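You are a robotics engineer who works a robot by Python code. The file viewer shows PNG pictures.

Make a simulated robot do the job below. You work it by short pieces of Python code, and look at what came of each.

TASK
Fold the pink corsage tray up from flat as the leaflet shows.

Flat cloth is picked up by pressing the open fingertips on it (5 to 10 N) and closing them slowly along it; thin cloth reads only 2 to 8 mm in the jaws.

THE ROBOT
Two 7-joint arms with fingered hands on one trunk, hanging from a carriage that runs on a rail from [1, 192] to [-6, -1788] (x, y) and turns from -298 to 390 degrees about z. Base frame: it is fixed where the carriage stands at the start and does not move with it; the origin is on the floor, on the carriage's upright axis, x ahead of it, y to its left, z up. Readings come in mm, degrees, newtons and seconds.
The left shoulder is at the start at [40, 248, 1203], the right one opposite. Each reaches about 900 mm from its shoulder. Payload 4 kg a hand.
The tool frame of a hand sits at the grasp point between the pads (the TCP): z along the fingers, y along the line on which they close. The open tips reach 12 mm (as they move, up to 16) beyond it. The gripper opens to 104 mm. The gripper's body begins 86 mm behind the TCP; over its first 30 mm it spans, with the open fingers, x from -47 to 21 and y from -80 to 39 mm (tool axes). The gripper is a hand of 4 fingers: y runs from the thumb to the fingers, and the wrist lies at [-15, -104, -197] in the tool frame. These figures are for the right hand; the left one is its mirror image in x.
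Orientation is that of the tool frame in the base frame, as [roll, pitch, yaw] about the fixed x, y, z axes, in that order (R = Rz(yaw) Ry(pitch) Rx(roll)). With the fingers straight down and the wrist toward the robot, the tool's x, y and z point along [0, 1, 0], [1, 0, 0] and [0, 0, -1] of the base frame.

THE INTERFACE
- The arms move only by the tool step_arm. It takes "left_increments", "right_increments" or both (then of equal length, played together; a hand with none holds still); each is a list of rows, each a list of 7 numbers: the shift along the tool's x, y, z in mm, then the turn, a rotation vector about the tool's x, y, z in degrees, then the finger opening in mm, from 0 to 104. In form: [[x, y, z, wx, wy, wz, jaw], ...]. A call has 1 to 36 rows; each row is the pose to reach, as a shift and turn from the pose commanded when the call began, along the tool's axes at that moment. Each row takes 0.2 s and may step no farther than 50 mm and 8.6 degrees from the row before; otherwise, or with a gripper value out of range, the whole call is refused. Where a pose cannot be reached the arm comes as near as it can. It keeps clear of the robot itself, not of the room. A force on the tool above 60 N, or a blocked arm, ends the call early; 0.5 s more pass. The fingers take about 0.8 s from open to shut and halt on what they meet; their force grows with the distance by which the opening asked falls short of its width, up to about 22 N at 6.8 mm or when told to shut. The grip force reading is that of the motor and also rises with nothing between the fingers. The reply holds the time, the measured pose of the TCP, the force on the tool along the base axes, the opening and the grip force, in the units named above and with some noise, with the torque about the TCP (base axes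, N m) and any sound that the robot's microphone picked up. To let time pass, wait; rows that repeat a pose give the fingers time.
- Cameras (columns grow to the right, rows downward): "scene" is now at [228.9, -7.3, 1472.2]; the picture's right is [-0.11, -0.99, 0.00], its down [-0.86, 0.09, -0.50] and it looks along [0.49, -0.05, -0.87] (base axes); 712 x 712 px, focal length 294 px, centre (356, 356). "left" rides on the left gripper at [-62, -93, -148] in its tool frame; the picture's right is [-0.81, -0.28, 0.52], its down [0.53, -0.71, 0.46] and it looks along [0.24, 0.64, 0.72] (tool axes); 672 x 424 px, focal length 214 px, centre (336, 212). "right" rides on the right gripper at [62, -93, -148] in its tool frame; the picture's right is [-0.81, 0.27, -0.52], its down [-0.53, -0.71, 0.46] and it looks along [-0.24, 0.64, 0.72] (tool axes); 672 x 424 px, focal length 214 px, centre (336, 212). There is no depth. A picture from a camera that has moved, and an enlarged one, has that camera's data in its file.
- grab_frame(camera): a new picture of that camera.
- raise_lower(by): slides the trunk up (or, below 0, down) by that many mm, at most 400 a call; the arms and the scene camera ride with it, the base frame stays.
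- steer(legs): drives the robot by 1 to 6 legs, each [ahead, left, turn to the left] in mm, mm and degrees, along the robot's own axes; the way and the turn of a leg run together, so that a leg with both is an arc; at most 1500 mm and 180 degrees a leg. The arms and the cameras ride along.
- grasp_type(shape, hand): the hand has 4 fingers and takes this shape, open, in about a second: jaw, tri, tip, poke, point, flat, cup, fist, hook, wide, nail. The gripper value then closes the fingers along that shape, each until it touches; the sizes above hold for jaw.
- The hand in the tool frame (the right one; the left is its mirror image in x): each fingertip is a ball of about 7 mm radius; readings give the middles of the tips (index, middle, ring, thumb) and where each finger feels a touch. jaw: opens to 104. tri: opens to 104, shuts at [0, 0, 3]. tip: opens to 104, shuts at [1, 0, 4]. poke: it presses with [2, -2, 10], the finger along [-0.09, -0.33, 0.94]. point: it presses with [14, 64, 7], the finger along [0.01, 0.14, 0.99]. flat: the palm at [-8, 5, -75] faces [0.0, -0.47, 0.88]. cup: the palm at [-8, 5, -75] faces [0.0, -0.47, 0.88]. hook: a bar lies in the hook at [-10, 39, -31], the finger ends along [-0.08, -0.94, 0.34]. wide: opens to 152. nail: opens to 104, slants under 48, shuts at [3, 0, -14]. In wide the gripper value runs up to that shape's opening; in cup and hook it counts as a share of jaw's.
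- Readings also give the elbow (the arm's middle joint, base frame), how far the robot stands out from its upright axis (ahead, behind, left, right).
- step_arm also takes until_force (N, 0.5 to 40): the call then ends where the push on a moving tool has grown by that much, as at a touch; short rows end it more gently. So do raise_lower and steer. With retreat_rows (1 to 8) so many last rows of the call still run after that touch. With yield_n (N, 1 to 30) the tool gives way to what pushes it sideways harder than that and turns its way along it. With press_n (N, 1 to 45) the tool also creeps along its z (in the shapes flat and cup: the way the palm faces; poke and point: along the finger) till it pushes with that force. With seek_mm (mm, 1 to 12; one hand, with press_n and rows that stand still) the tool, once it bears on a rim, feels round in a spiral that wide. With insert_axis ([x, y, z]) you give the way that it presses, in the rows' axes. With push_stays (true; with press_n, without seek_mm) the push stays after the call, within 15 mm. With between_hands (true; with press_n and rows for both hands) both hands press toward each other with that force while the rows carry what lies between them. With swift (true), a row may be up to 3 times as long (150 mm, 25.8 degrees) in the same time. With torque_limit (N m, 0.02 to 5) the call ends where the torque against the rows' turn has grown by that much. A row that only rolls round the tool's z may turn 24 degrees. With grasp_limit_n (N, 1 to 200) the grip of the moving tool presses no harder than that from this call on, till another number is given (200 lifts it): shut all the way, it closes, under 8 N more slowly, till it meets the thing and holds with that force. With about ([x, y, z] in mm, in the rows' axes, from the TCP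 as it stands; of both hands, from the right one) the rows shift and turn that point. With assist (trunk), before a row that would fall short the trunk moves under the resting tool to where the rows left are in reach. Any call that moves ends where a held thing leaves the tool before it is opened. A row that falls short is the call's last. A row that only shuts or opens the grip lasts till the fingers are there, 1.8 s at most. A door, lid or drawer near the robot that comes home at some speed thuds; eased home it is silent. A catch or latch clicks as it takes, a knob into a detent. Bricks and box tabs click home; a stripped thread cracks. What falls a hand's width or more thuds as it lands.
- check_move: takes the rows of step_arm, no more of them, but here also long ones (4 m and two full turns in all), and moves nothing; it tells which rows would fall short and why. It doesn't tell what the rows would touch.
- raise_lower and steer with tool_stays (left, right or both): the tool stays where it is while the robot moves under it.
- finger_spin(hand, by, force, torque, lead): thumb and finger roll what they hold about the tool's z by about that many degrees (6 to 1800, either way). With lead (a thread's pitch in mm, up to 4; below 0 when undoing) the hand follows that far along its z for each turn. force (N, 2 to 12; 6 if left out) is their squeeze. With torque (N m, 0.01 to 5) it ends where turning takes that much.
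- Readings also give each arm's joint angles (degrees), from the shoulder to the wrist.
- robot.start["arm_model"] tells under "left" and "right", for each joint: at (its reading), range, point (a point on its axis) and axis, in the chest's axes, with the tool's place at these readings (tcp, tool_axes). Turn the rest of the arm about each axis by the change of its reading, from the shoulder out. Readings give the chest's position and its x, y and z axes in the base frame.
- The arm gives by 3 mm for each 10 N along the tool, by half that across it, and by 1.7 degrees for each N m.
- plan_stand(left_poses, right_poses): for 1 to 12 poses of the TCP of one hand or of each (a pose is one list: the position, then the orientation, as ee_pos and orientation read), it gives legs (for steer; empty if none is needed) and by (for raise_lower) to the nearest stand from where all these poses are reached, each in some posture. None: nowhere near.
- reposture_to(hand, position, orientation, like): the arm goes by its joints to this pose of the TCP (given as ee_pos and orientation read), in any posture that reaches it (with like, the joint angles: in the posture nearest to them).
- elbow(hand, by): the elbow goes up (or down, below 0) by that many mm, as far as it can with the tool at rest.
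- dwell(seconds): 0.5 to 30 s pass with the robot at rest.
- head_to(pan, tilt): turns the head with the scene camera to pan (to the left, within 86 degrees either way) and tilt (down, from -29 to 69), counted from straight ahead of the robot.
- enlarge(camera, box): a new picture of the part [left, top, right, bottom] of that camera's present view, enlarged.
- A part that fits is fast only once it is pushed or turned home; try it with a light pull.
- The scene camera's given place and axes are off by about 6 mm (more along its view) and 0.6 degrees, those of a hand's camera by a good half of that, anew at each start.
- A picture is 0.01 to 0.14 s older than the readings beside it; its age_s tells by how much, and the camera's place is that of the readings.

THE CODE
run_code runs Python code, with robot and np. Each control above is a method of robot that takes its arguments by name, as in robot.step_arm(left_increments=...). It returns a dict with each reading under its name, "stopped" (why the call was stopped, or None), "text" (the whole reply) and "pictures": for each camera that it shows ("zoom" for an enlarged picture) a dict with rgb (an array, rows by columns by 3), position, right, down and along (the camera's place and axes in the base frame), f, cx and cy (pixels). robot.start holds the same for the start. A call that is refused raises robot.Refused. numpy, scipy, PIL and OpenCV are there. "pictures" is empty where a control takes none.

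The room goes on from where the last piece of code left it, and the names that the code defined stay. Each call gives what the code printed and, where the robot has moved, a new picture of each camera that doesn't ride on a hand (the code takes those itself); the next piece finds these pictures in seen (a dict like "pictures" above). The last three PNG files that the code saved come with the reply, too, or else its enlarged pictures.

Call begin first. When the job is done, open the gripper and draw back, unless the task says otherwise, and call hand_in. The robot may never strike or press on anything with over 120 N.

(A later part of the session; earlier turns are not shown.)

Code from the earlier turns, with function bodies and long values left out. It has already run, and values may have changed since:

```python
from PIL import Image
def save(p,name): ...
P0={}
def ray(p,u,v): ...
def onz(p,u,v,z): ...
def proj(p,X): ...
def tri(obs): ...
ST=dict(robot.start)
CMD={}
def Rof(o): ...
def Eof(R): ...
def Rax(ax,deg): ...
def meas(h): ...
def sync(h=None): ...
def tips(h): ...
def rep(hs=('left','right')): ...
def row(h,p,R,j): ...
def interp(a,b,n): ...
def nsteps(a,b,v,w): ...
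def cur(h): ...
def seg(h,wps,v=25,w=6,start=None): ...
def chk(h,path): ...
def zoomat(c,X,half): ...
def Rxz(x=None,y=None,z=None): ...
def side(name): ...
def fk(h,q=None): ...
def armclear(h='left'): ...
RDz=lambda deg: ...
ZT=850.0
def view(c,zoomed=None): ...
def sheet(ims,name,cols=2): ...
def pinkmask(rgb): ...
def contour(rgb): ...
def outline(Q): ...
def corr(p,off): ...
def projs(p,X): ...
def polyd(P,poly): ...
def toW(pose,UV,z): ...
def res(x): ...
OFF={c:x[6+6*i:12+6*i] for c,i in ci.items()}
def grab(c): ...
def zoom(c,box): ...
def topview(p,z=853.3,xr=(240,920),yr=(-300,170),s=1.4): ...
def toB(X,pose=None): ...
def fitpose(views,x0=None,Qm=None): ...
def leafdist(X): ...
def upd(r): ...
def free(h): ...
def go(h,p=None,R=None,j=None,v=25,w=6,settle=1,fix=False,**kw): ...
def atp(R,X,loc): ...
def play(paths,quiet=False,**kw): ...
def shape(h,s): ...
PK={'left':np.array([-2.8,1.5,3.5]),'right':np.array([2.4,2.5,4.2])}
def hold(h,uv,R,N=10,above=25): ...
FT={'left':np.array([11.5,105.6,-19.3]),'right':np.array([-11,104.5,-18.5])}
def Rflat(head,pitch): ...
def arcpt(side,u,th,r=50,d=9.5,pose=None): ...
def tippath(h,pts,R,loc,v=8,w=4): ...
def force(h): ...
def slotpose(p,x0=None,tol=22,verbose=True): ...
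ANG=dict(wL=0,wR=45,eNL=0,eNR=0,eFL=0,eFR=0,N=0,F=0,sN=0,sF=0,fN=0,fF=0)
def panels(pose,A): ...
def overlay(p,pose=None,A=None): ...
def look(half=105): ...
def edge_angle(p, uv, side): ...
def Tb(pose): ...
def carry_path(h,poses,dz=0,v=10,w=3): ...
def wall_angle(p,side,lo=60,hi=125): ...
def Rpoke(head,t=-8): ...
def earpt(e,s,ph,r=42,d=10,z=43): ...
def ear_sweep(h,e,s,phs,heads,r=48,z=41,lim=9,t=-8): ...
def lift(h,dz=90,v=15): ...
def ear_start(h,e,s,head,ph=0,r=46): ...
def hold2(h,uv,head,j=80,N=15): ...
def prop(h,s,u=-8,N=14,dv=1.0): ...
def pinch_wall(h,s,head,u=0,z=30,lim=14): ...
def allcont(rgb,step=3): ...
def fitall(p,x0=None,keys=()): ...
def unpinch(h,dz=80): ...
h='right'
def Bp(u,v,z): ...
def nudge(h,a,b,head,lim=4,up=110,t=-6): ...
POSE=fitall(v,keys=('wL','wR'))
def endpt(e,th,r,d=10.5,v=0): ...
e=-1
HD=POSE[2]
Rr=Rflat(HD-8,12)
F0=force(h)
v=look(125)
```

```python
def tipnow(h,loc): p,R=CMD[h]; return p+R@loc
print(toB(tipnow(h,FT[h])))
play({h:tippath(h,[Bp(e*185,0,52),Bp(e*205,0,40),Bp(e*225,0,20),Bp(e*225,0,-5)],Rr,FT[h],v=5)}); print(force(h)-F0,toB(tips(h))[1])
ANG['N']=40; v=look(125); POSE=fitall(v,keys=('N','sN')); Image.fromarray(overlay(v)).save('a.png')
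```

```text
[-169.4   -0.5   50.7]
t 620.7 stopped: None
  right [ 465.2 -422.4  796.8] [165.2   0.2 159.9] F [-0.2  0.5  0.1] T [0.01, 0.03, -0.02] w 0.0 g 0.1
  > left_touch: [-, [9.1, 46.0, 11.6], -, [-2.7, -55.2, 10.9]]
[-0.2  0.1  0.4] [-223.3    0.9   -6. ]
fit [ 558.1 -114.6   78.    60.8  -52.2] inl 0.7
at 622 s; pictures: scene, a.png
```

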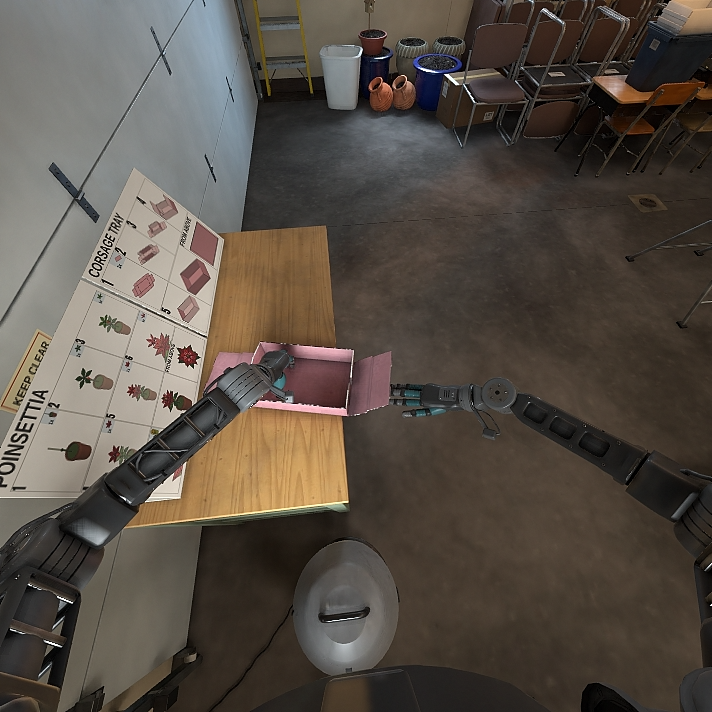

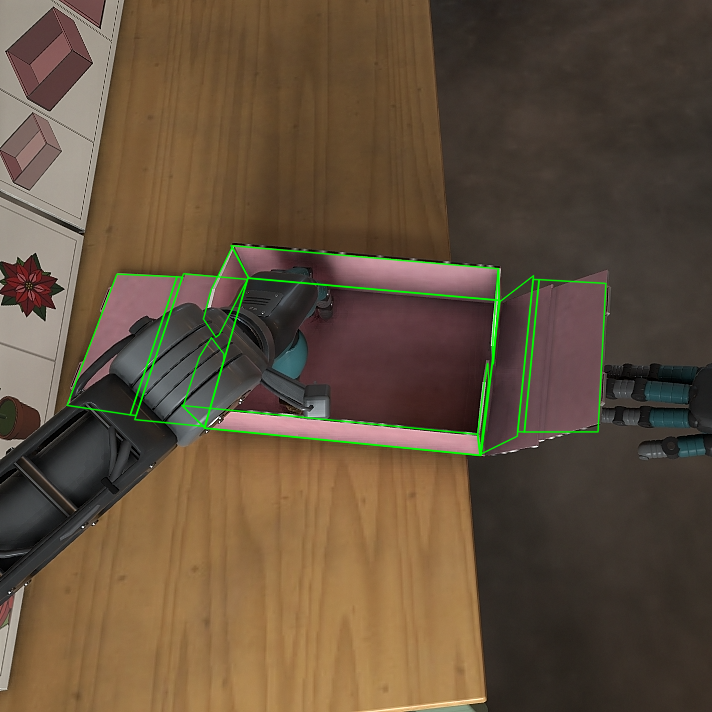

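```python
ANG.update(N=42,sN=0); POSE=fitall(v,[557.7,-116.8,77.7],keys=('N',))
sync(h)
r=play({h:tippath(h,[endpt(e,20,42),endpt(e,40,42),endpt(e,60,42),endpt(e,78,43)],Rr,FT[h],v=5)},until_force=7); print(force(h)-F0,toB(tips(h))[1])
if not r['stopped']:
    r=play({h:tippath(h,[endpt(e,94,43)],Rr,FT[h],v=2)},until_force=4); print(force(h)-F0,toB(tips(h))[1])
ANG['N']=90; v=look(125); sheet([overlay(v),zoomat('scene',Bp(-125,0,50),55)['rgb']],'a.png'); save(grab('left'),'b.png')
```

```text
fit [ 557.9 -114.2   77.8   42.7] inl 0.74
t 626.8 stopped: None
  right [ 485.1 -342.4  845.8] [163.9  -0.2 159.8] F [-0.8 -2.9 -0.7] T [0.04, 0.03, -0.06] w 0.0 g 0.0
  > left_touch: [-, [8.9, 46.2, 10.9], -, [-3.1, -54.9, 9.4]]
  > right_touch: [-, [-7.0, 117.3, -22.2], -, -]
[ 0.  -1.9 -0.2] [-142.1   -1.4   47.5]
t 629.5 stopped: stopped in row 4 (right hand): the force on the tool changed by as much as was asked; the commanded pose now lies on the row's line, as far along as the tool got
  right [ 484.9 -338.4  846.8] [163.6  -0.1 159.6] F [-0.8 -2.6  0.4] T [0.2, -0.03, -0.06] w 0.0 g 0.0
  > left_touch: [-, [9.2, 45.2, 10.3], -, [-3.6, -55.9, 10.8]]
  > right_touch: [-, [-6.6, 113.4, -16.4], -, -]
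[-0.2 -2.7 -0.1] [-140.8   -0.4   43.9]
at 630 s; pictures: scene, a.png, b.png
```

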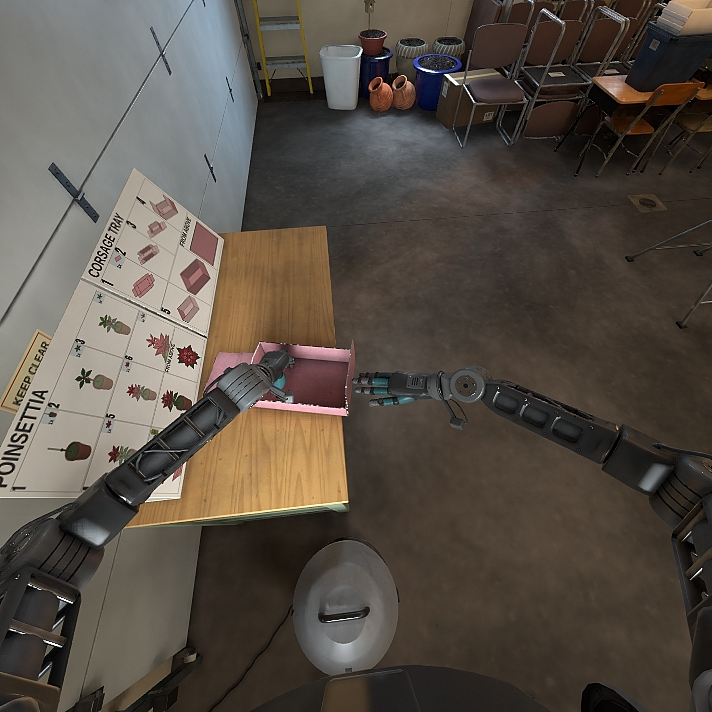

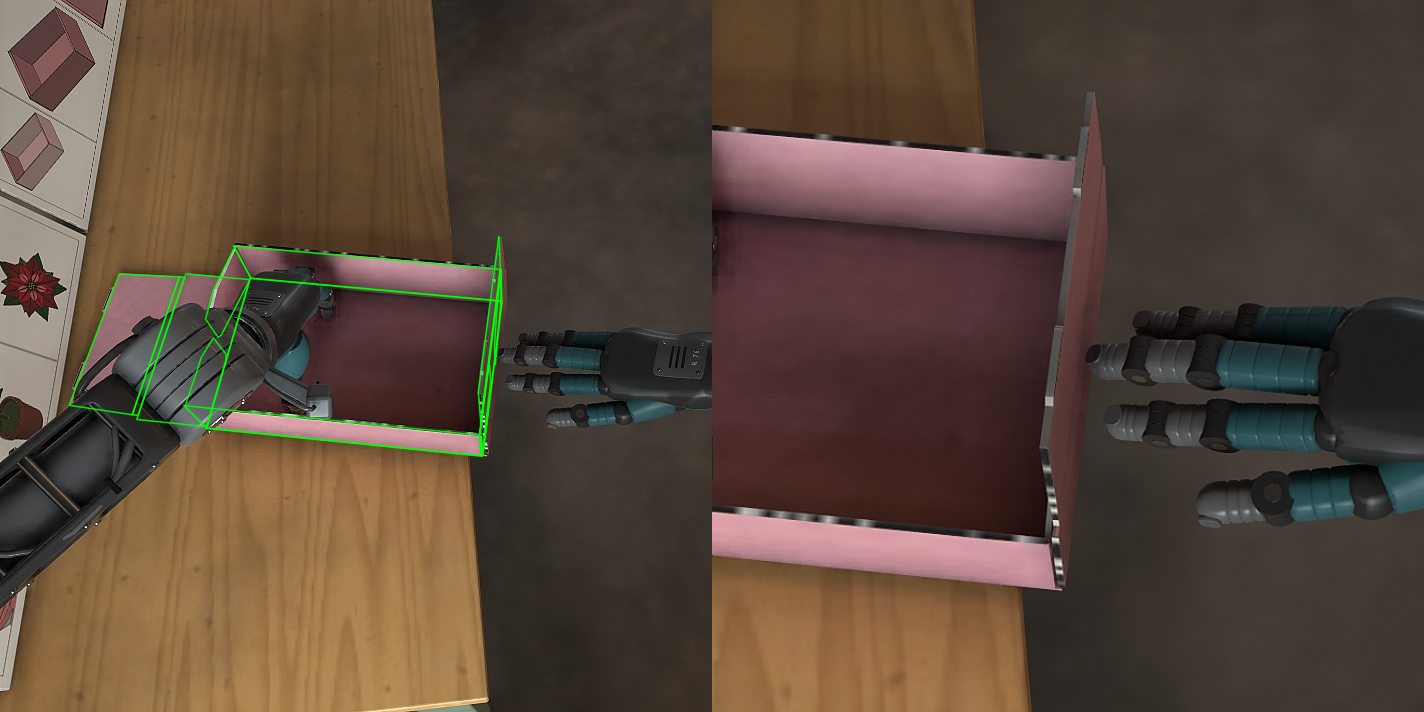

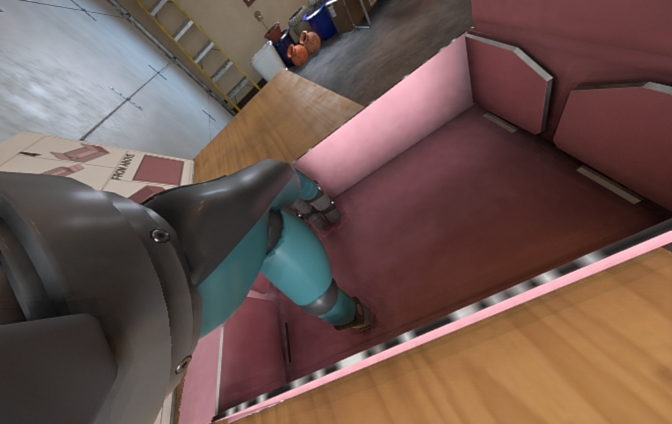

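```python
play({h:tippath(h,[endpt(e,75,43),endpt(e,50,43),endpt(e,30,45,16),Bp(e*230,0,10),Bp(e*290,0,20)],Rr,FT[h],v=8)},quiet=True)
go(h,[450,-560,1030],RDz(60),quiet=True)
lift('left',110)
ANG['N']=58; v=look(125); POSE=fitall(v,keys=('N','wL','wR')); Image.fromarray(overlay(v)).save('a.png')
```

```text
!! off left 10.0
fit [ 558.4 -113.3   77.9   62.1   87.9   88.4] inl 0.57
at 641 s; pictures: scene, a.png
```

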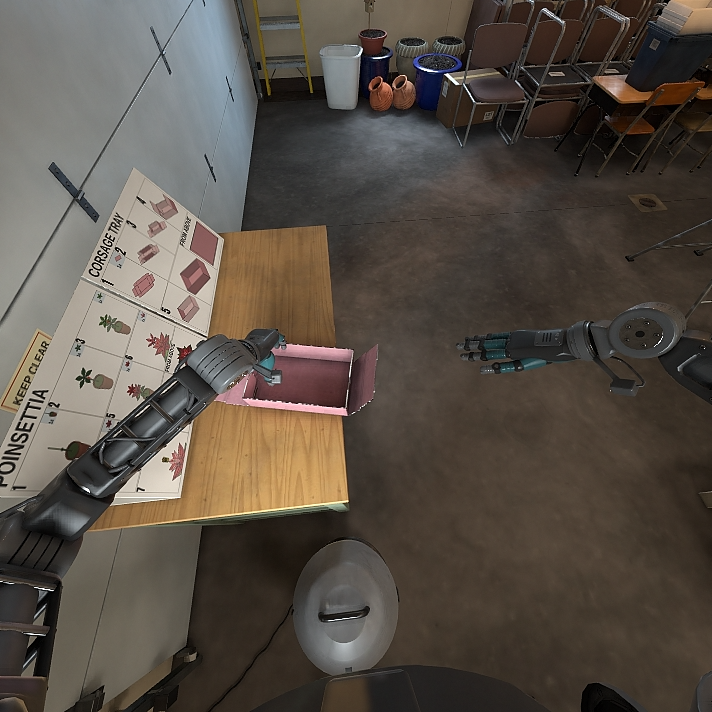

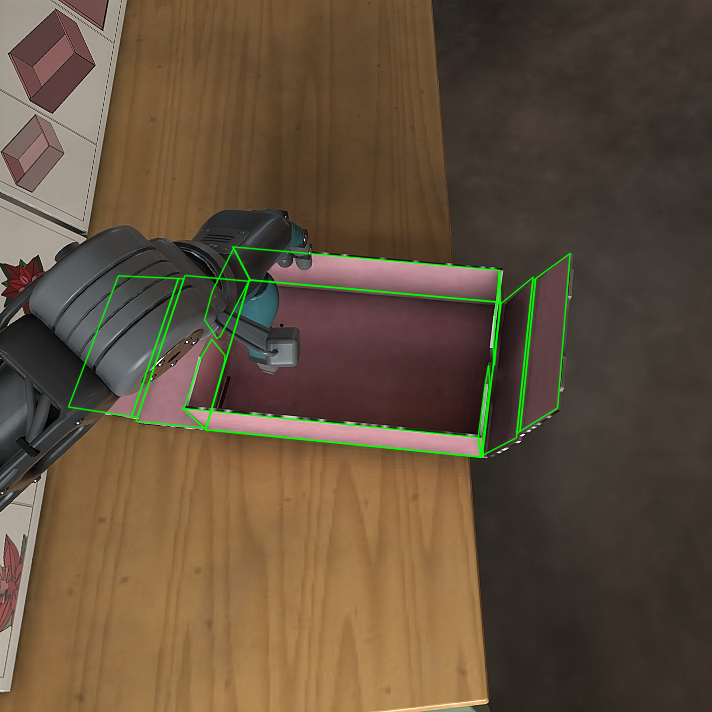

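```python
ANG.update(wL=89,wR=89)
if pinch_wall('left',1,-90,z=30):
    path=carry_path('left',[(556,-120,60),(560,-108,-12)],dz=1)
    play({'left':path+[path[-1]]},until_force=8); armclear()
    POSE=np.array([560,-108,-12.]); unpinch('left')
    go('left',[500,50,1030],RDz(-45),quiet=True)
    v=look(125); POSE=fitall(v,keys=('N','wL','wR')); Image.fromarray(overlay(v)).save('a.png')
```

```text
left elbow [ 194.  237. 1101.] wrist [ 380.  -59. 1151.] leaflet dist 129.0 q [34.3, 44.7, -54.5, 122.5, 25.7, -76.7, 50.7]
t 647.7 stopped: None
  left [480.  -96.2 879.6] [-179.9    0.2   77.6] F [-0.5  1.1  0. ] T [0.01, -0.05, -0.01] w 8.9 g 13.6
  > left_touch: [[-7.1, 3.2, 2.9], [11.1, 0.2, 4.1], -, [-1.1, -1.3, 0.1]]
t 654.2 stopped: None
  left [577.3 -28.8 881.3] [179.7  -0.2 -12.1] F [1.2 0.5 0. ] T [-0.03, 0.02, 0.07] w 3.1 g 14.0
  > left_touch: [[-7.3, 4.2, 3.2], [9.2, -2.1, 4.1], -, [1.9, -2.2, 1.1]]
   left elbow [ 284.  178. 1143.] wrist [ 614.   72. 1078.] leaflet dist 139.0 q [55.2, 32.6, -62.3, 60.0, 99.3, -76.9, -87.1]
fit [ 585.6 -135.3   13.6   62.1   76.1  116.4] inl 0.34
at 661 s; pictures: scene, a.png
```

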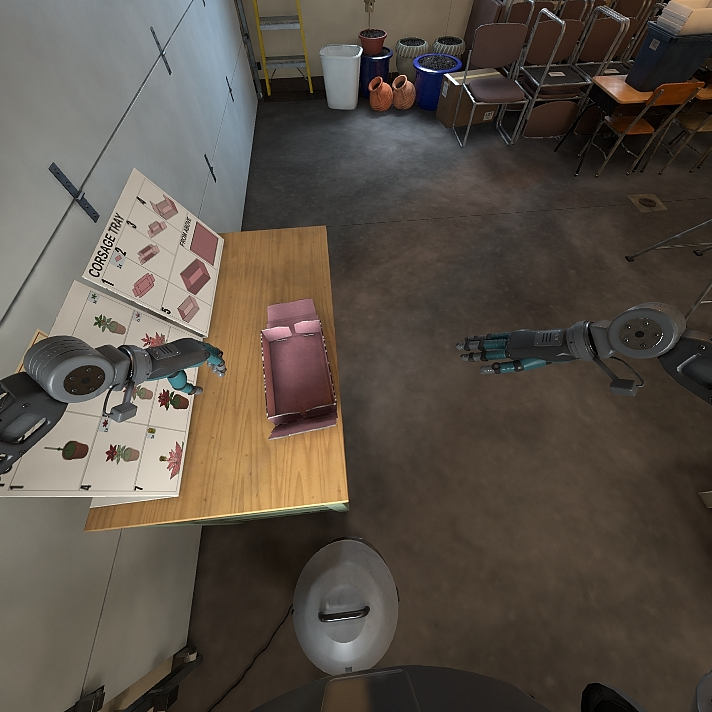

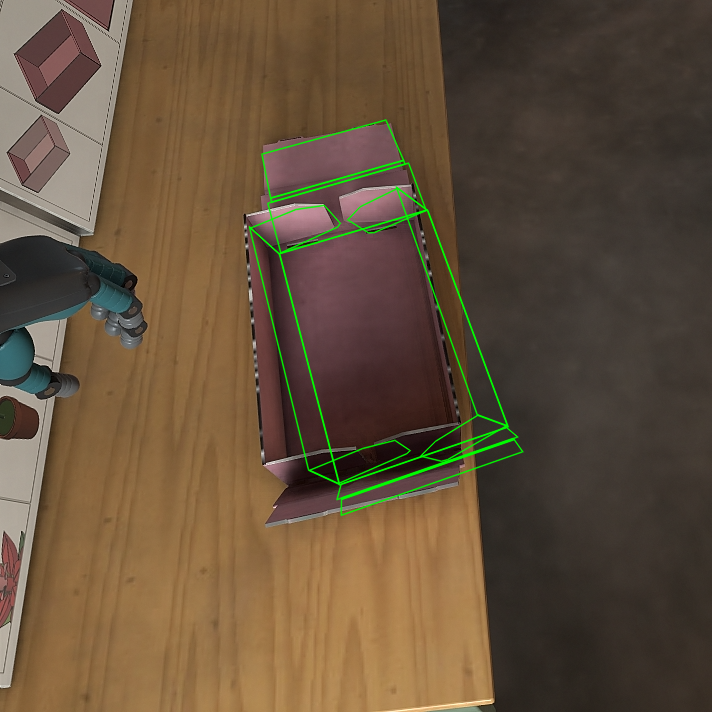

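```python
ANG.update(wL=88,wR=88,N=62)
POSE=fitall(v,[580,-113,7],keys=('N','wL','wR')); 
s1=grab('scene'); s0=corr(P0['scene'],OFF['scene'])
go('left',[470,-20,1120],RDz(-20),quiet=True)
z=zoom('scene',[0,150,240,510]); save(z,'b.png'); Image.fromarray(overlay(v)).save('a.png')
print('start: near leaflet foot',onz(s0,270,482,850),onz(s0,276,311,850),' far leaflet foot',onz(s0,276,307,850),onz(s0,280,208,850))
```

```text
fit [ 582.2 -105.3    6.1   62.    89.5  161.6] inl 0.59
start: near leaflet foot [309.3 164.5 850. ] [735.5 163.  850. ]  far leaflet foot [749.1 163.3 850. ] [1176.1  160.   850. ]
at 662 s; pictures: scene, b.png, a.png
```

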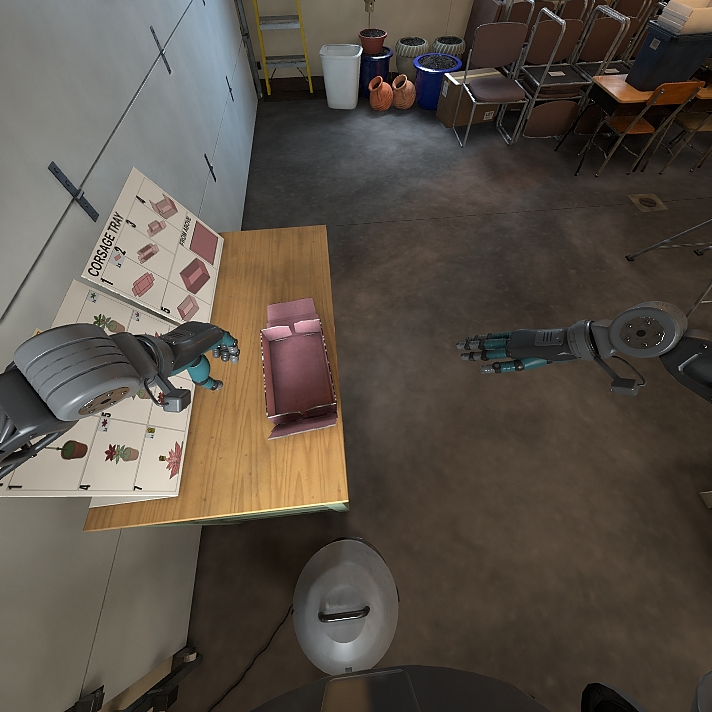

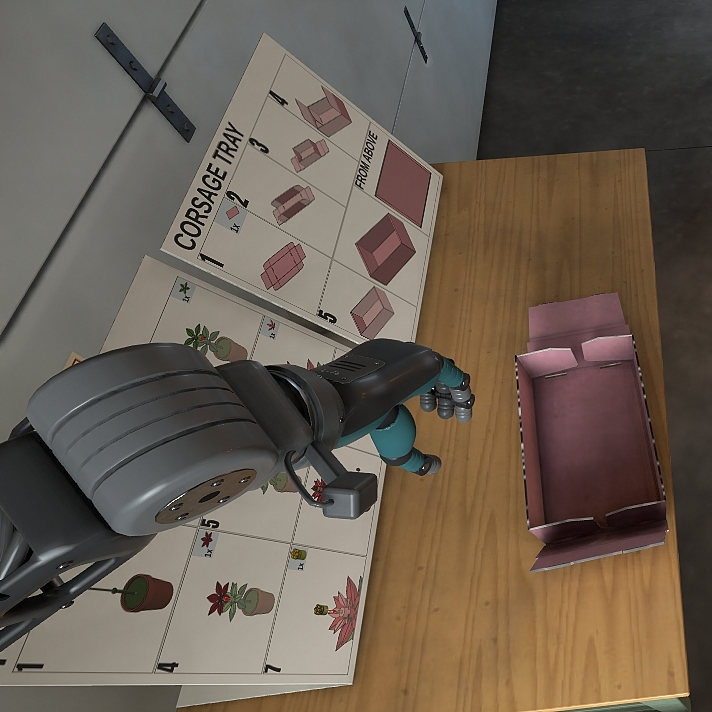

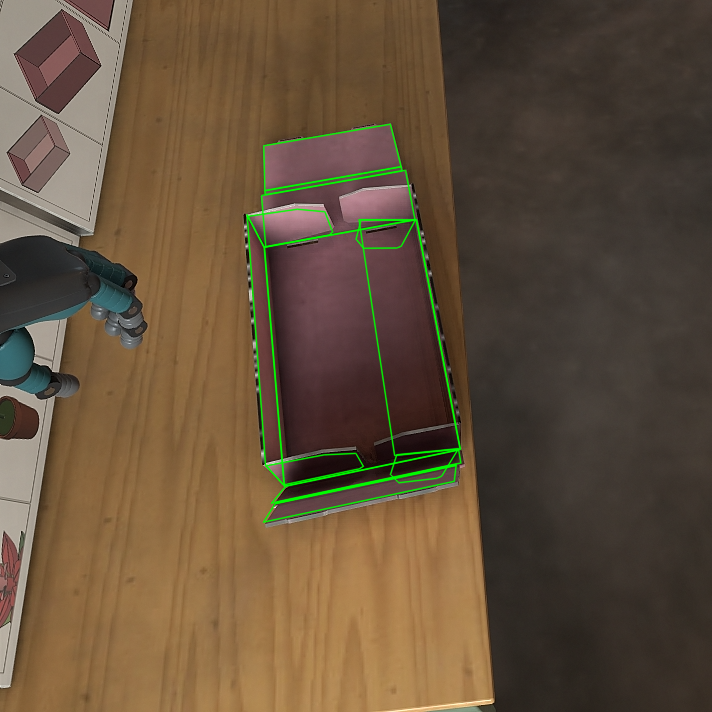

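```python
print('near leaflet foot now',onz(v,10,687,850),onz(v,79,238,850),' far leaflet',onz(v,93,235,850),onz(z,443,176,850))
ANG.update(wL=89,wR=88,N=62,eFL=82,eFR=78); Image.fromarray(overlay(v)).save('a.png')
```

```text
near leaflet foot now [312.9 169.6 850. ] [732.5 176.  850. ]  far leaflet [734.6 162.2 850. ] [1157.   159.9  850. ]
at 662 s; pictures: a.png
```

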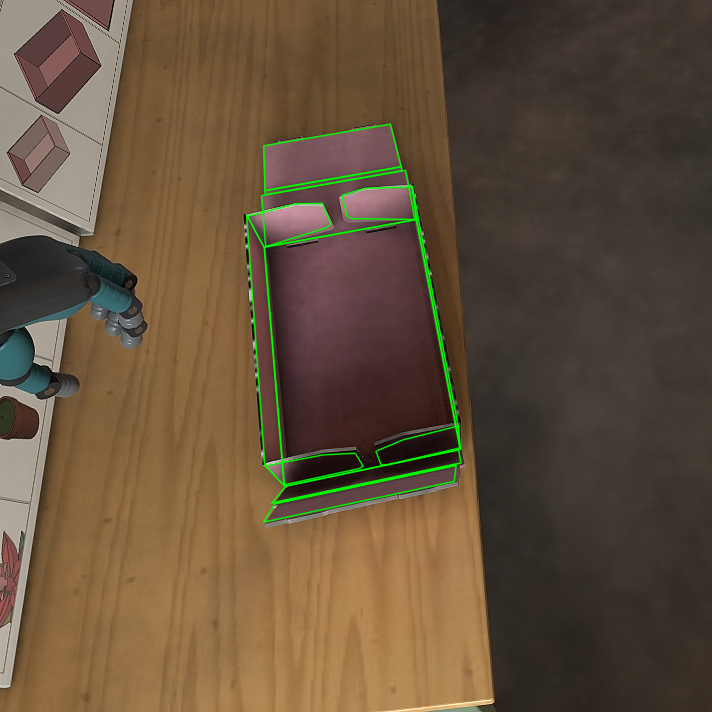

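```python
go('left',[450,70,1120],RDz(-30),quiet=True); armclear()
shape('right','jaw'); go('right',j=45,quiet=True)
go('right',[540,-330,1020],RDz(85),quiet=True)
if pinch_wall('right',-1,90,z=30):
    path=carry_path('right',[(565,-110,-30),(555,-105,-90)],dz=1)
    print(chk('right',path))
    play({'right':path+[path[-1]]},until_force=8)
    POSE=np.array([555,-105,-88.]); v=look(125); POSE=fitall(v); Image.fromarray(overlay(v)).save('a.png')
```

```text
left elbow [  88.  348. 1284.] wrist [ 369.  136. 1315.] leaflet dist 226.0 q [56.4, 86.2, -51.9, 128.9, 83.1, -58.6, 13.9]
t 676.2 stopped: None
  right [ 589.4 -186.   879.9] [-179.6    0.2 -173.4] F [0.4 0.7 0.4] T [0.07, -0.04, 0.01] w 0.3 g 14.2
  > right_touch: [[6.0, 1.2, 4.2], [-10.8, 0.2, 3.6], [-27.0, -1.1, 1.4], [1.0, -1.8, 2.2]]
every row is in reach
right fingertips at the last pose, as now bent (base frame): [[479.0, -100.0, 876.0], [479.0, -117.0, 877.0], [477.0, -133.0, 879.0], [466.0, -106.0, 877.0]]
t 683.5 stopped: None
  right [ 471.9 -106.3  879.7] [179.9   0.1  90.2] F [0.3 0.9 0.6] T [0.06, -0.01, 0.0] w 0.0 g 13.9
  > right_touch: [[7.5, 2.3, 5.1], [-9.7, 0.1, 4.1], [-26.4, -2.6, 0.4], [0.1, -1.5, 2.2]]
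fit [ 551.8 -114.2  -96.6] inl 0.48
at 683 s; pictures: scene, a.png
```

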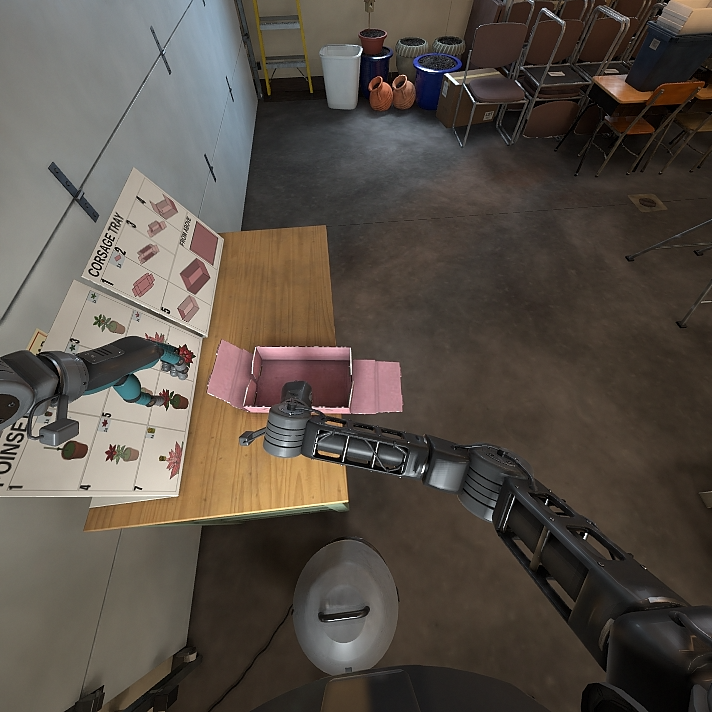

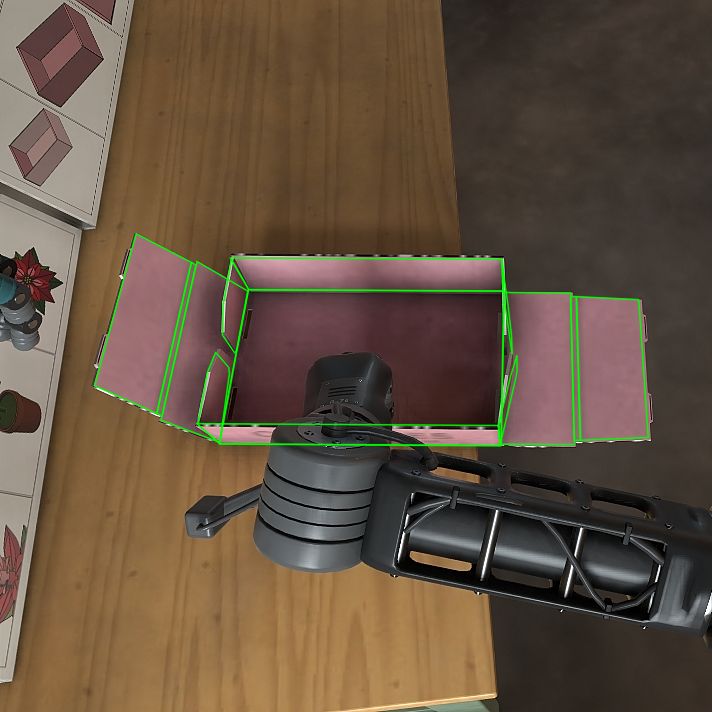

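```python
path=carry_path('right',[(546,-88,-99)],dz=-0.5,v=4,w=1.5)
play({'right':path+[path[-1]]},until_force=8,quiet=True); POSE=np.array([546,-88,-99.])
unpinch('right',90); go('right',[480,-430,1020],RDz(60),quiet=True)
POSE=fitall(look(125),keys=('N',))
hold2('left',[-45,-4],90,j=80,N=14); armclear()
v=look(125); POSE=fitall(v,keys=('N',)); Image.fromarray(overlay(v)).save('a.png'); Image.fromarray(overlay(grab('left'))).save('b.png')
```

```text
fit [ 544.8  -92.9 -100.9   59.6] inl 0.47
t 703.0 stopped: None
  left [550.2 -48.5 863.7] [178.9   0.   79.2] F [-5.6  1.5 15.7] T [0.06, 0.11, 0.07] w 79.9 g 0.1
  > left_touch: [-, [8.4, 46.8, 11.9], -, [-4.4, -56.3, 10.8]]
held at
 [[-38.7  44.3  10.2]
 [-55.9  44.5  10.1]
 [-71.3  44.6  13.8]
 [-44.2 -53.1   9.6]]
   left elbow [ 213.  242. 1124.] wrist [ 447.  -14. 1059.] leaflet dist 115.0 q [42.4, 46.4, -68.4, 102.0, 26.8, -55.2, 52.2]
fit [ 546.3  -93.6 -101.2   58.1] inl 0.58
at 703 s; pictures: scene, a.png, b.png
```

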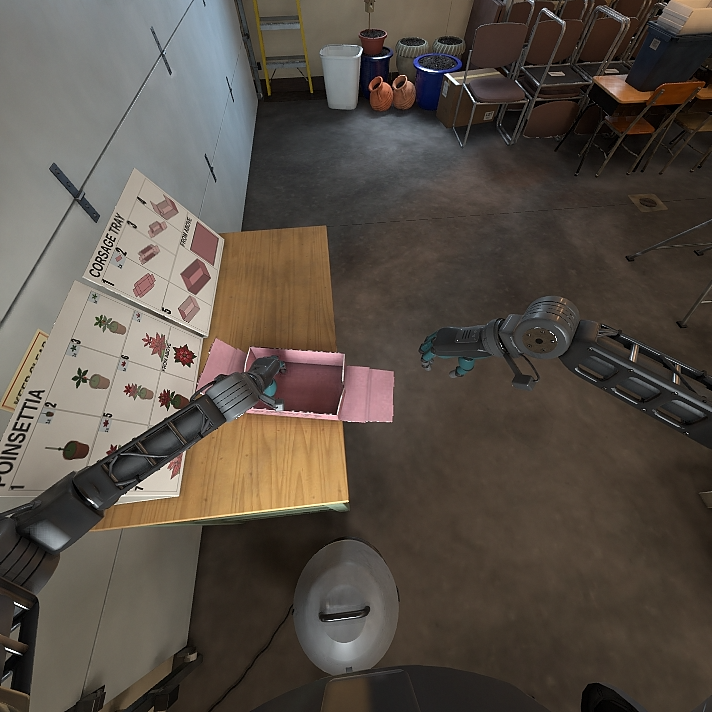

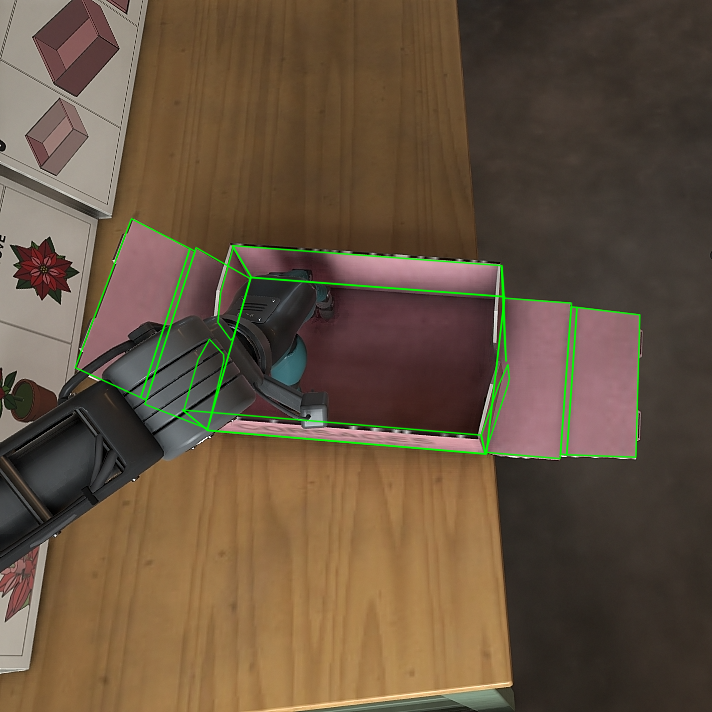

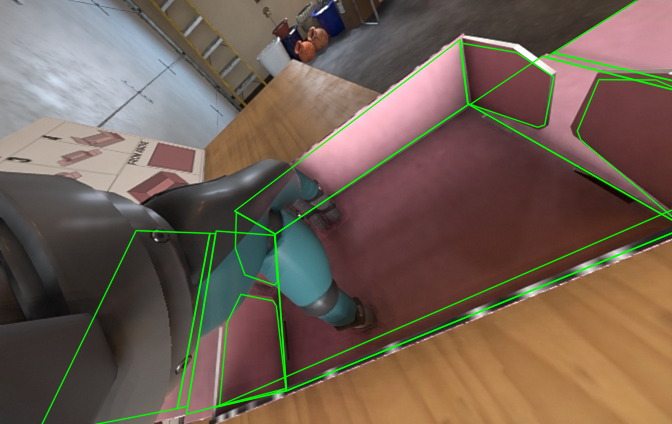

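```python
h='right'; shape(h,'poke'); POSE=np.array([545.5,-93.4,-101.1])
nudge(h,(85,106,48),(85,84.5,48),62)
nudge(h,(95,-106,48),(95,-84.5,48),75)
go(h,CMD[h][0]+[-20,-240,10],quiet=True)
shape(h,'flat'); e=1; HD=POSE[2]+180; Rr=Rflat(HD-8,12)
go(h,atp(Rr,Bp(e*300,0,60),FT[h]),Rr,quiet=True)
go(h,atp(Rr,Bp(e*290,0,-32),FT[h]),Rr,v=14,until_force=4,quiet=True)
go(h,atp(Rr,Bp(e*240,0,-32),FT[h]),Rr,v=8,until_force=4); F0=force(h)
r=play({h:tippath(h,[endpt(e,*q) for q in [(0,112),(15,110),(30,106),(45,104),(56,104)]],Rr,FT[h],v=6)},until_force=8); print(force(h)-F0,toB(tips(h))[1])
if not r['stopped']:
    play({h:tippath(h,[endpt(e,45,104),endpt(e,25,104),endpt(e,0,100)],Rr,FT[h],v=8)})
ANG.update(F=35,wL=89,wR=89); v=look(125); POSE=fitall(v,keys=('F',)); Image.fromarray(overlay(v)).save('a.png')
```

```text
None [0.5 0.3 0.1] [85.4 84.8 47.9]
None [-0.8  0.6 -0.2] [ 95.9 -85.   50.3]
t 743.7 stopped: None
  right [ 457.3 -414.6  772.9] [164.2  -0.3 161.2] F [ 0.7  0.1 -0.1] T [0.0, -0.02, 0.01] w 0.1 g 0.1
  > left_touch: [-, [9.2, 48.3, 12.3], -, [-4.1, -53.2, 10.0]]
t 750.0 stopped: None
  right [ 466.7 -368.9  885.5] [163.9   0.  161. ] F [-0.3 -1.4 -1.2] T [-0.09, 0.06, 0.02] w 0.1 g 0.1
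  > left_touch: [-, [9.0, 47.5, 12.0], -, [-3.9, -52.3, 10.6]]
  > right_touch: [-, [-6.3, 113.9, -17.4], -, -]
[-0.4 -0.5 -1.4] [189.4   0.6  93.9]
t 754.4 stopped: None
  right [ 460.8 -401.   794.1] [163.7   0.  160.9] F [-1.  -0.2  0.5] T [0.03, 0.01, 0.01] w 0.1 g 0.1
  > left_touch: [-, [9.8, 48.4, 12.4], -, [-3.9, -52.8, 11.3]]
fit [ 545.1  -93.3 -101.1   31.2] inl 0.56
at 754 s; pictures: scene, a.png
```

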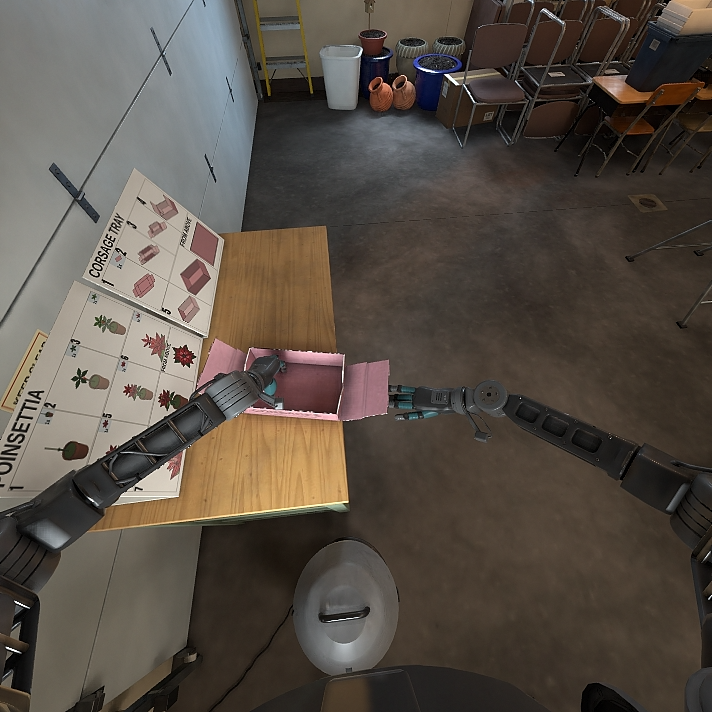

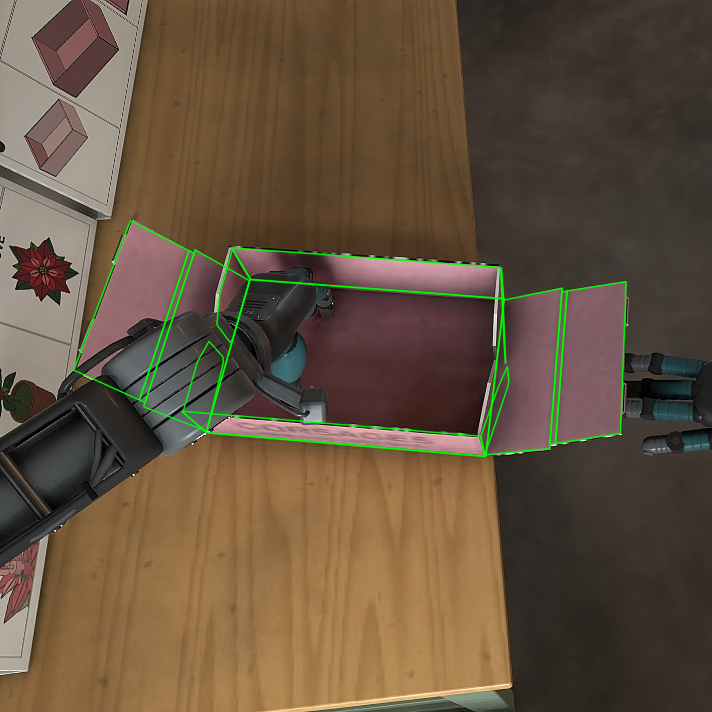

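```python
sync(h)
r=play({h:tippath(h,[endpt(e,10,60,20),endpt(e,20,42,14),endpt(e,40,42),endpt(e,60,42),endpt(e,78,42)],Rr,FT[h],v=5)},until_force=7); print(force(h)-F0,toB(tips(h))[1])
if not r['stopped']:
    r=play({h:tippath(h,[endpt(e,94,42)],Rr,FT[h],v=2)},until_force=4); print(force(h)-F0,toB(tips(h))[1])
ANG.update(F=90,eFL=90,eFR=90); v=look(125); sheet([overlay(v),zoomat('scene',Bp(125,0,50),55)['rgb']],'a.png'); L=grab('left'); sheet([L['rgb'],overlay(L)],'b.png')
```

```text
t 759.7 stopped: None
  right [ 475.2 -322.   845.2] [164.3   0.1 160.9] F [-0.8 -2.5 -1.1] T [-0.05, 0.05, -0.04] w 0.1 g 0.0
  > left_touch: [-, [10.1, 48.4, 12.2], -, [-4.3, -53.3, 10.7]]
  > right_touch: [-, [-7.8, 112.4, -19.7], -, -]
[-0.3 -1.8 -1.4] [142.2   0.2  45.3]
t 763.0 stopped: stopped in row 6 (right hand): the force on the tool changed by as much as was asked; the commanded pose now lies on the row's line, as far along as the tool got
  right [ 476.8 -315.9  847.6] [163.7   0.1 160.5] F [-0.2 -2.3  0.3] T [0.13, -0.03, -0.02] w 95.8 g 0.0
  > left_touch: [-, [10.0, 47.9, 11.9], -, [-4.3, -53.3, 10.2]]
  > right_touch: [-, [-6.6, 114.5, -18.8], -, -]
[-0.4 -2.8  0.2] [138.1   0.9  45.6]
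at 764 s; pictures: scene, a.png, b.png
```

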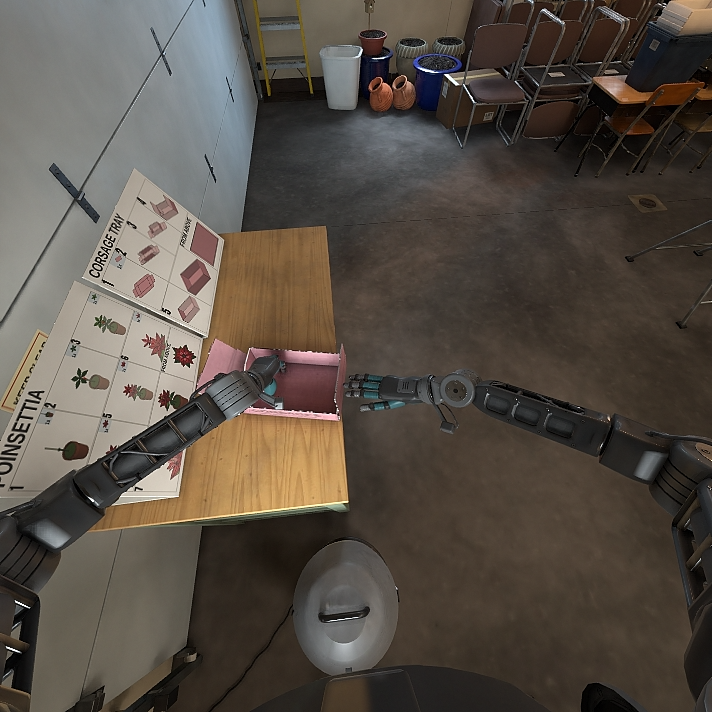

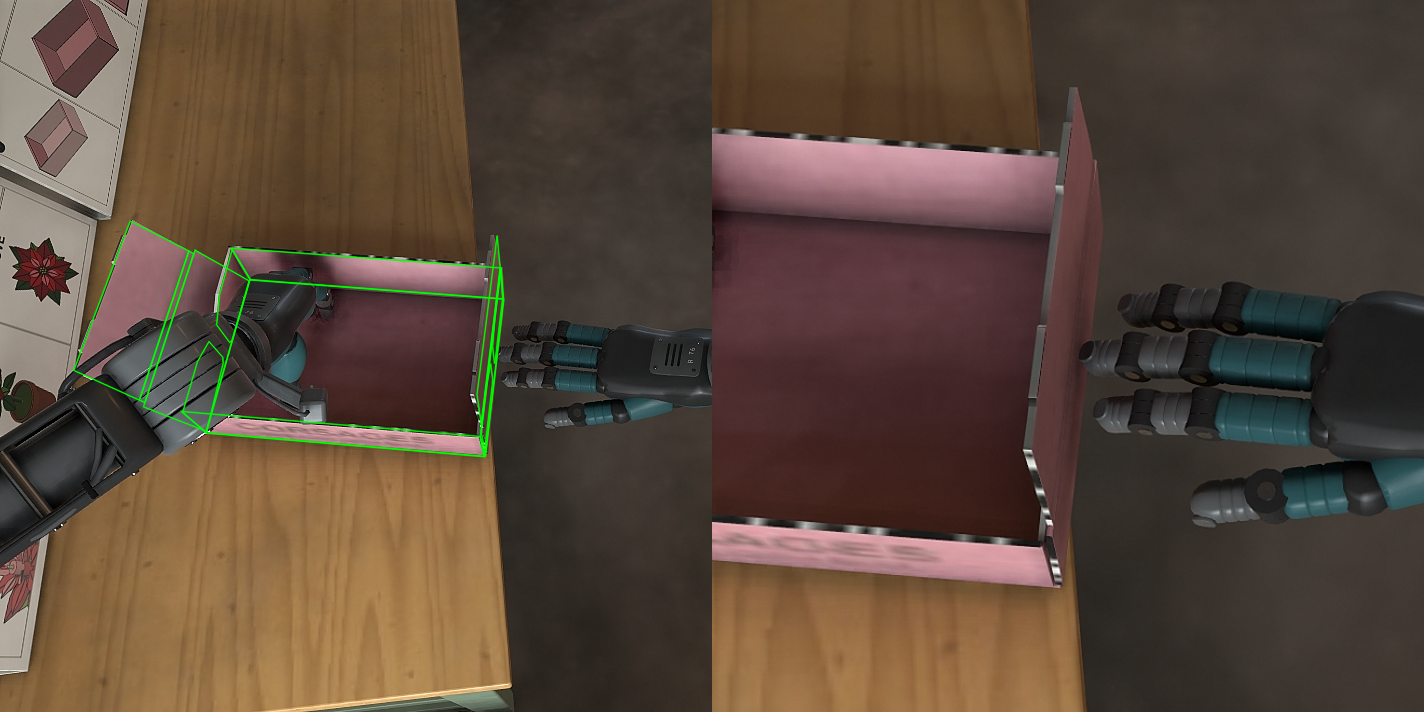

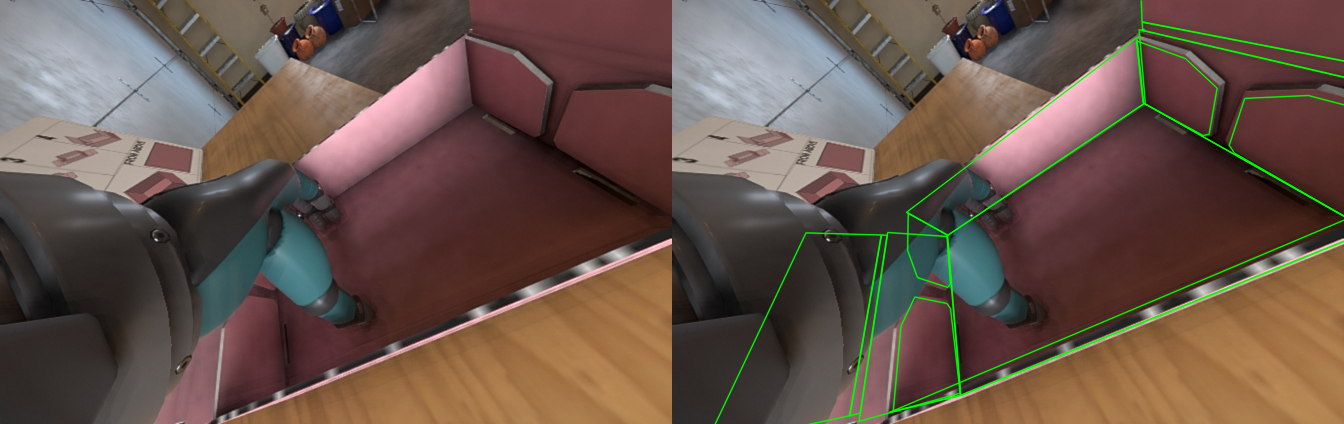

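```python
def Sp(e,s,z,v=0): return Bp(e*(126-s),v,z)
def flappt(e,psi,rho=40,d=10.5):
    t=np.radians(psi); k=min(psi,180)/180
    return Sp(e,4*k+rho*np.sin(t)-d*np.cos(t),68+3*np.sin(t)+rho*np.cos(t)+d*np.sin(t))
def pics(e):
    L=grab('left'); z=zoomat('scene',Bp(e*110,0,50),55); sheet([z['rgb'],np.vstack([L['rgb'],grab('right')['rgb']])],'a.png')
play({h:tippath(h,[endpt(e,75,42),endpt(e,50,44,14),endpt(e,42,75,22)],Rr,FT[h],v=7)},quiet=True)
R1=Rflat(HD-8,20); R2=Rflat(HD-8,32); R3=Rflat(HD-8,42)
r=play({h:tippath(h,[endpt(e,48,108,16),endpt(e,62,108),endpt(e,76,108),flappt(e,0),flappt(e,22),flappt(e,45)],[Rr,Rr,R1,R1,R1,R1],FT[h],v=6,w=3)},until_force=8); print(force(h)-F0,toB(tips(h))[1])
if not r['stopped']:
    r=play({h:tippath(h,[flappt(e,60),flappt(e,75),flappt(e,90)],[R2,R2,R3],FT[h],v=4,w=2.5)},until_force=8); print(force(h)-F0,toB(tips(h))[1])
pics(e)
```

```text
t 773.3 stopped: None
  right [ 481.  -289.   924.2] [171.7   0.  160.6] F [-0.7 -2.5  1. ] T [0.13, -0.06, -0.04] w 95.8 g 0.2
  > left_touch: [-, [10.1, 48.0, 12.0], -, [-3.9, -53.0, 11.3]]
  > right_touch: [-, [-8.4, 110.9, -16.2], -, -]
[-0.1 -1.6  0.2] [102.2   1.4 117.5]
t 777.2 stopped: None
  right [ 484.5 -273.   941. ] [-166.5    0.3  160.6] F [ 0.8 -1.1  2.5] T [0.24, -0.13, -0.08] w 95.8 g 0.1
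  > left_touch: [-, [9.6, 47.5, 11.8], -, [-3.9, -52.2, 11.3]]
  > right_touch: [-, [-10.6, 108.5, -13.5], -, -]
[0.3 0.2 1.7] [82.4  2.9 85.7]
at 778 s; pictures: scene, a.png
```

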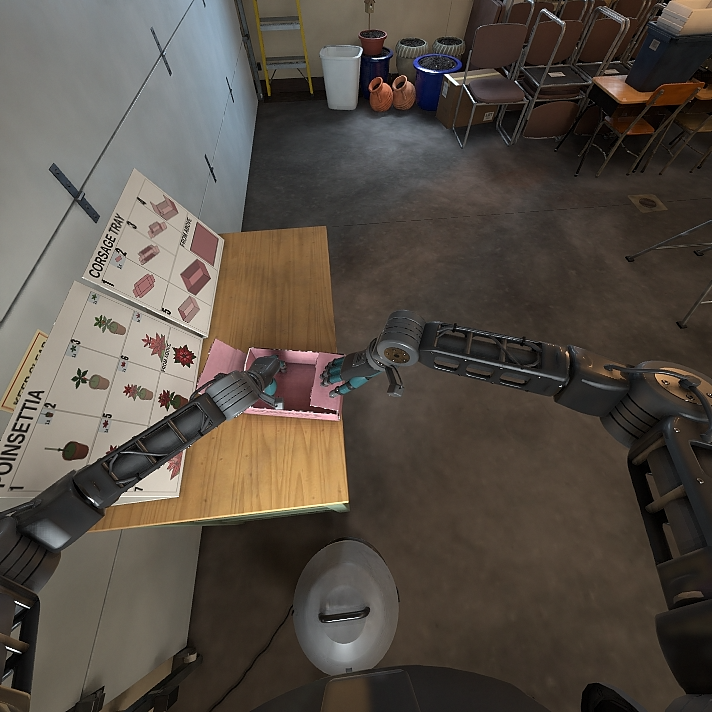

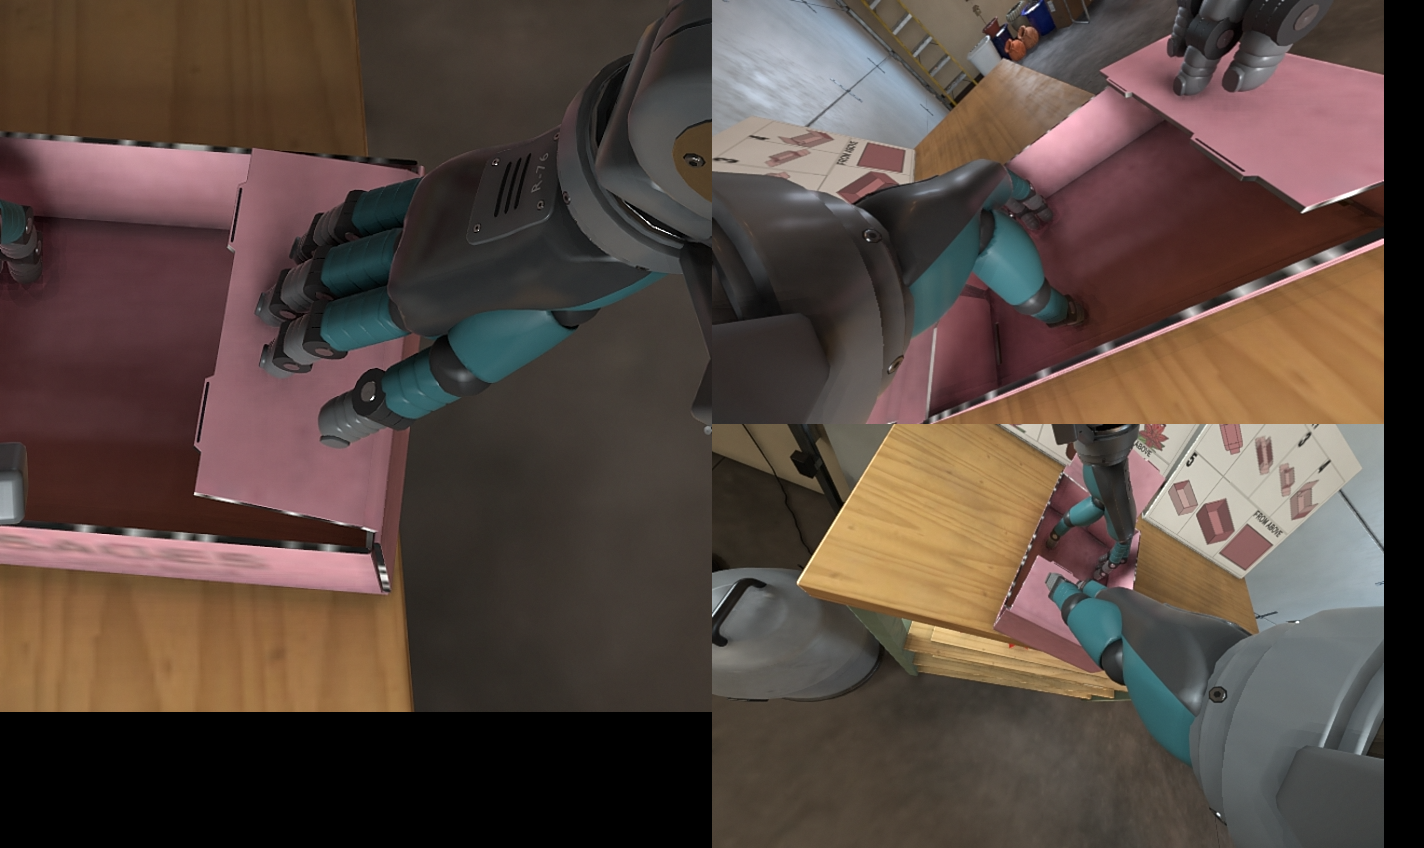

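```python
R4=Rflat(HD-6,50)
r=play({h:tippath(h,[flappt(e,103,42),flappt(e,116,43),flappt(e,130,43)],[R3,R4,R4],FT[h],v=3,w=2.5)},until_force=8); print(force(h)-F0,toB(tips(h)))
pics(e)
```

```text
t 780.9 stopped: None
  right [ 489.1 -271.8  924.3] [-158.6    0.1  162.7] F [0.3 0.8 2.3] T [0.19, -0.08, 0.0] w 95.8 g 0.1
  > left_touch: [-, [9.4, 48.0, 11.7], -, [-4.1, -52.7, 10.4]]
  > right_touch: [-, [-11.1, 105.3, -14.5], -, -]
[0.3 0.9 1.4] [[ 86.4 -20.7  62.3]
 [ 82.2   2.   53.6]
 [ 91.2  22.5  61.6]
 [112.5 -53.6  98.5]]
at 782 s; pictures: scene, a.png
```

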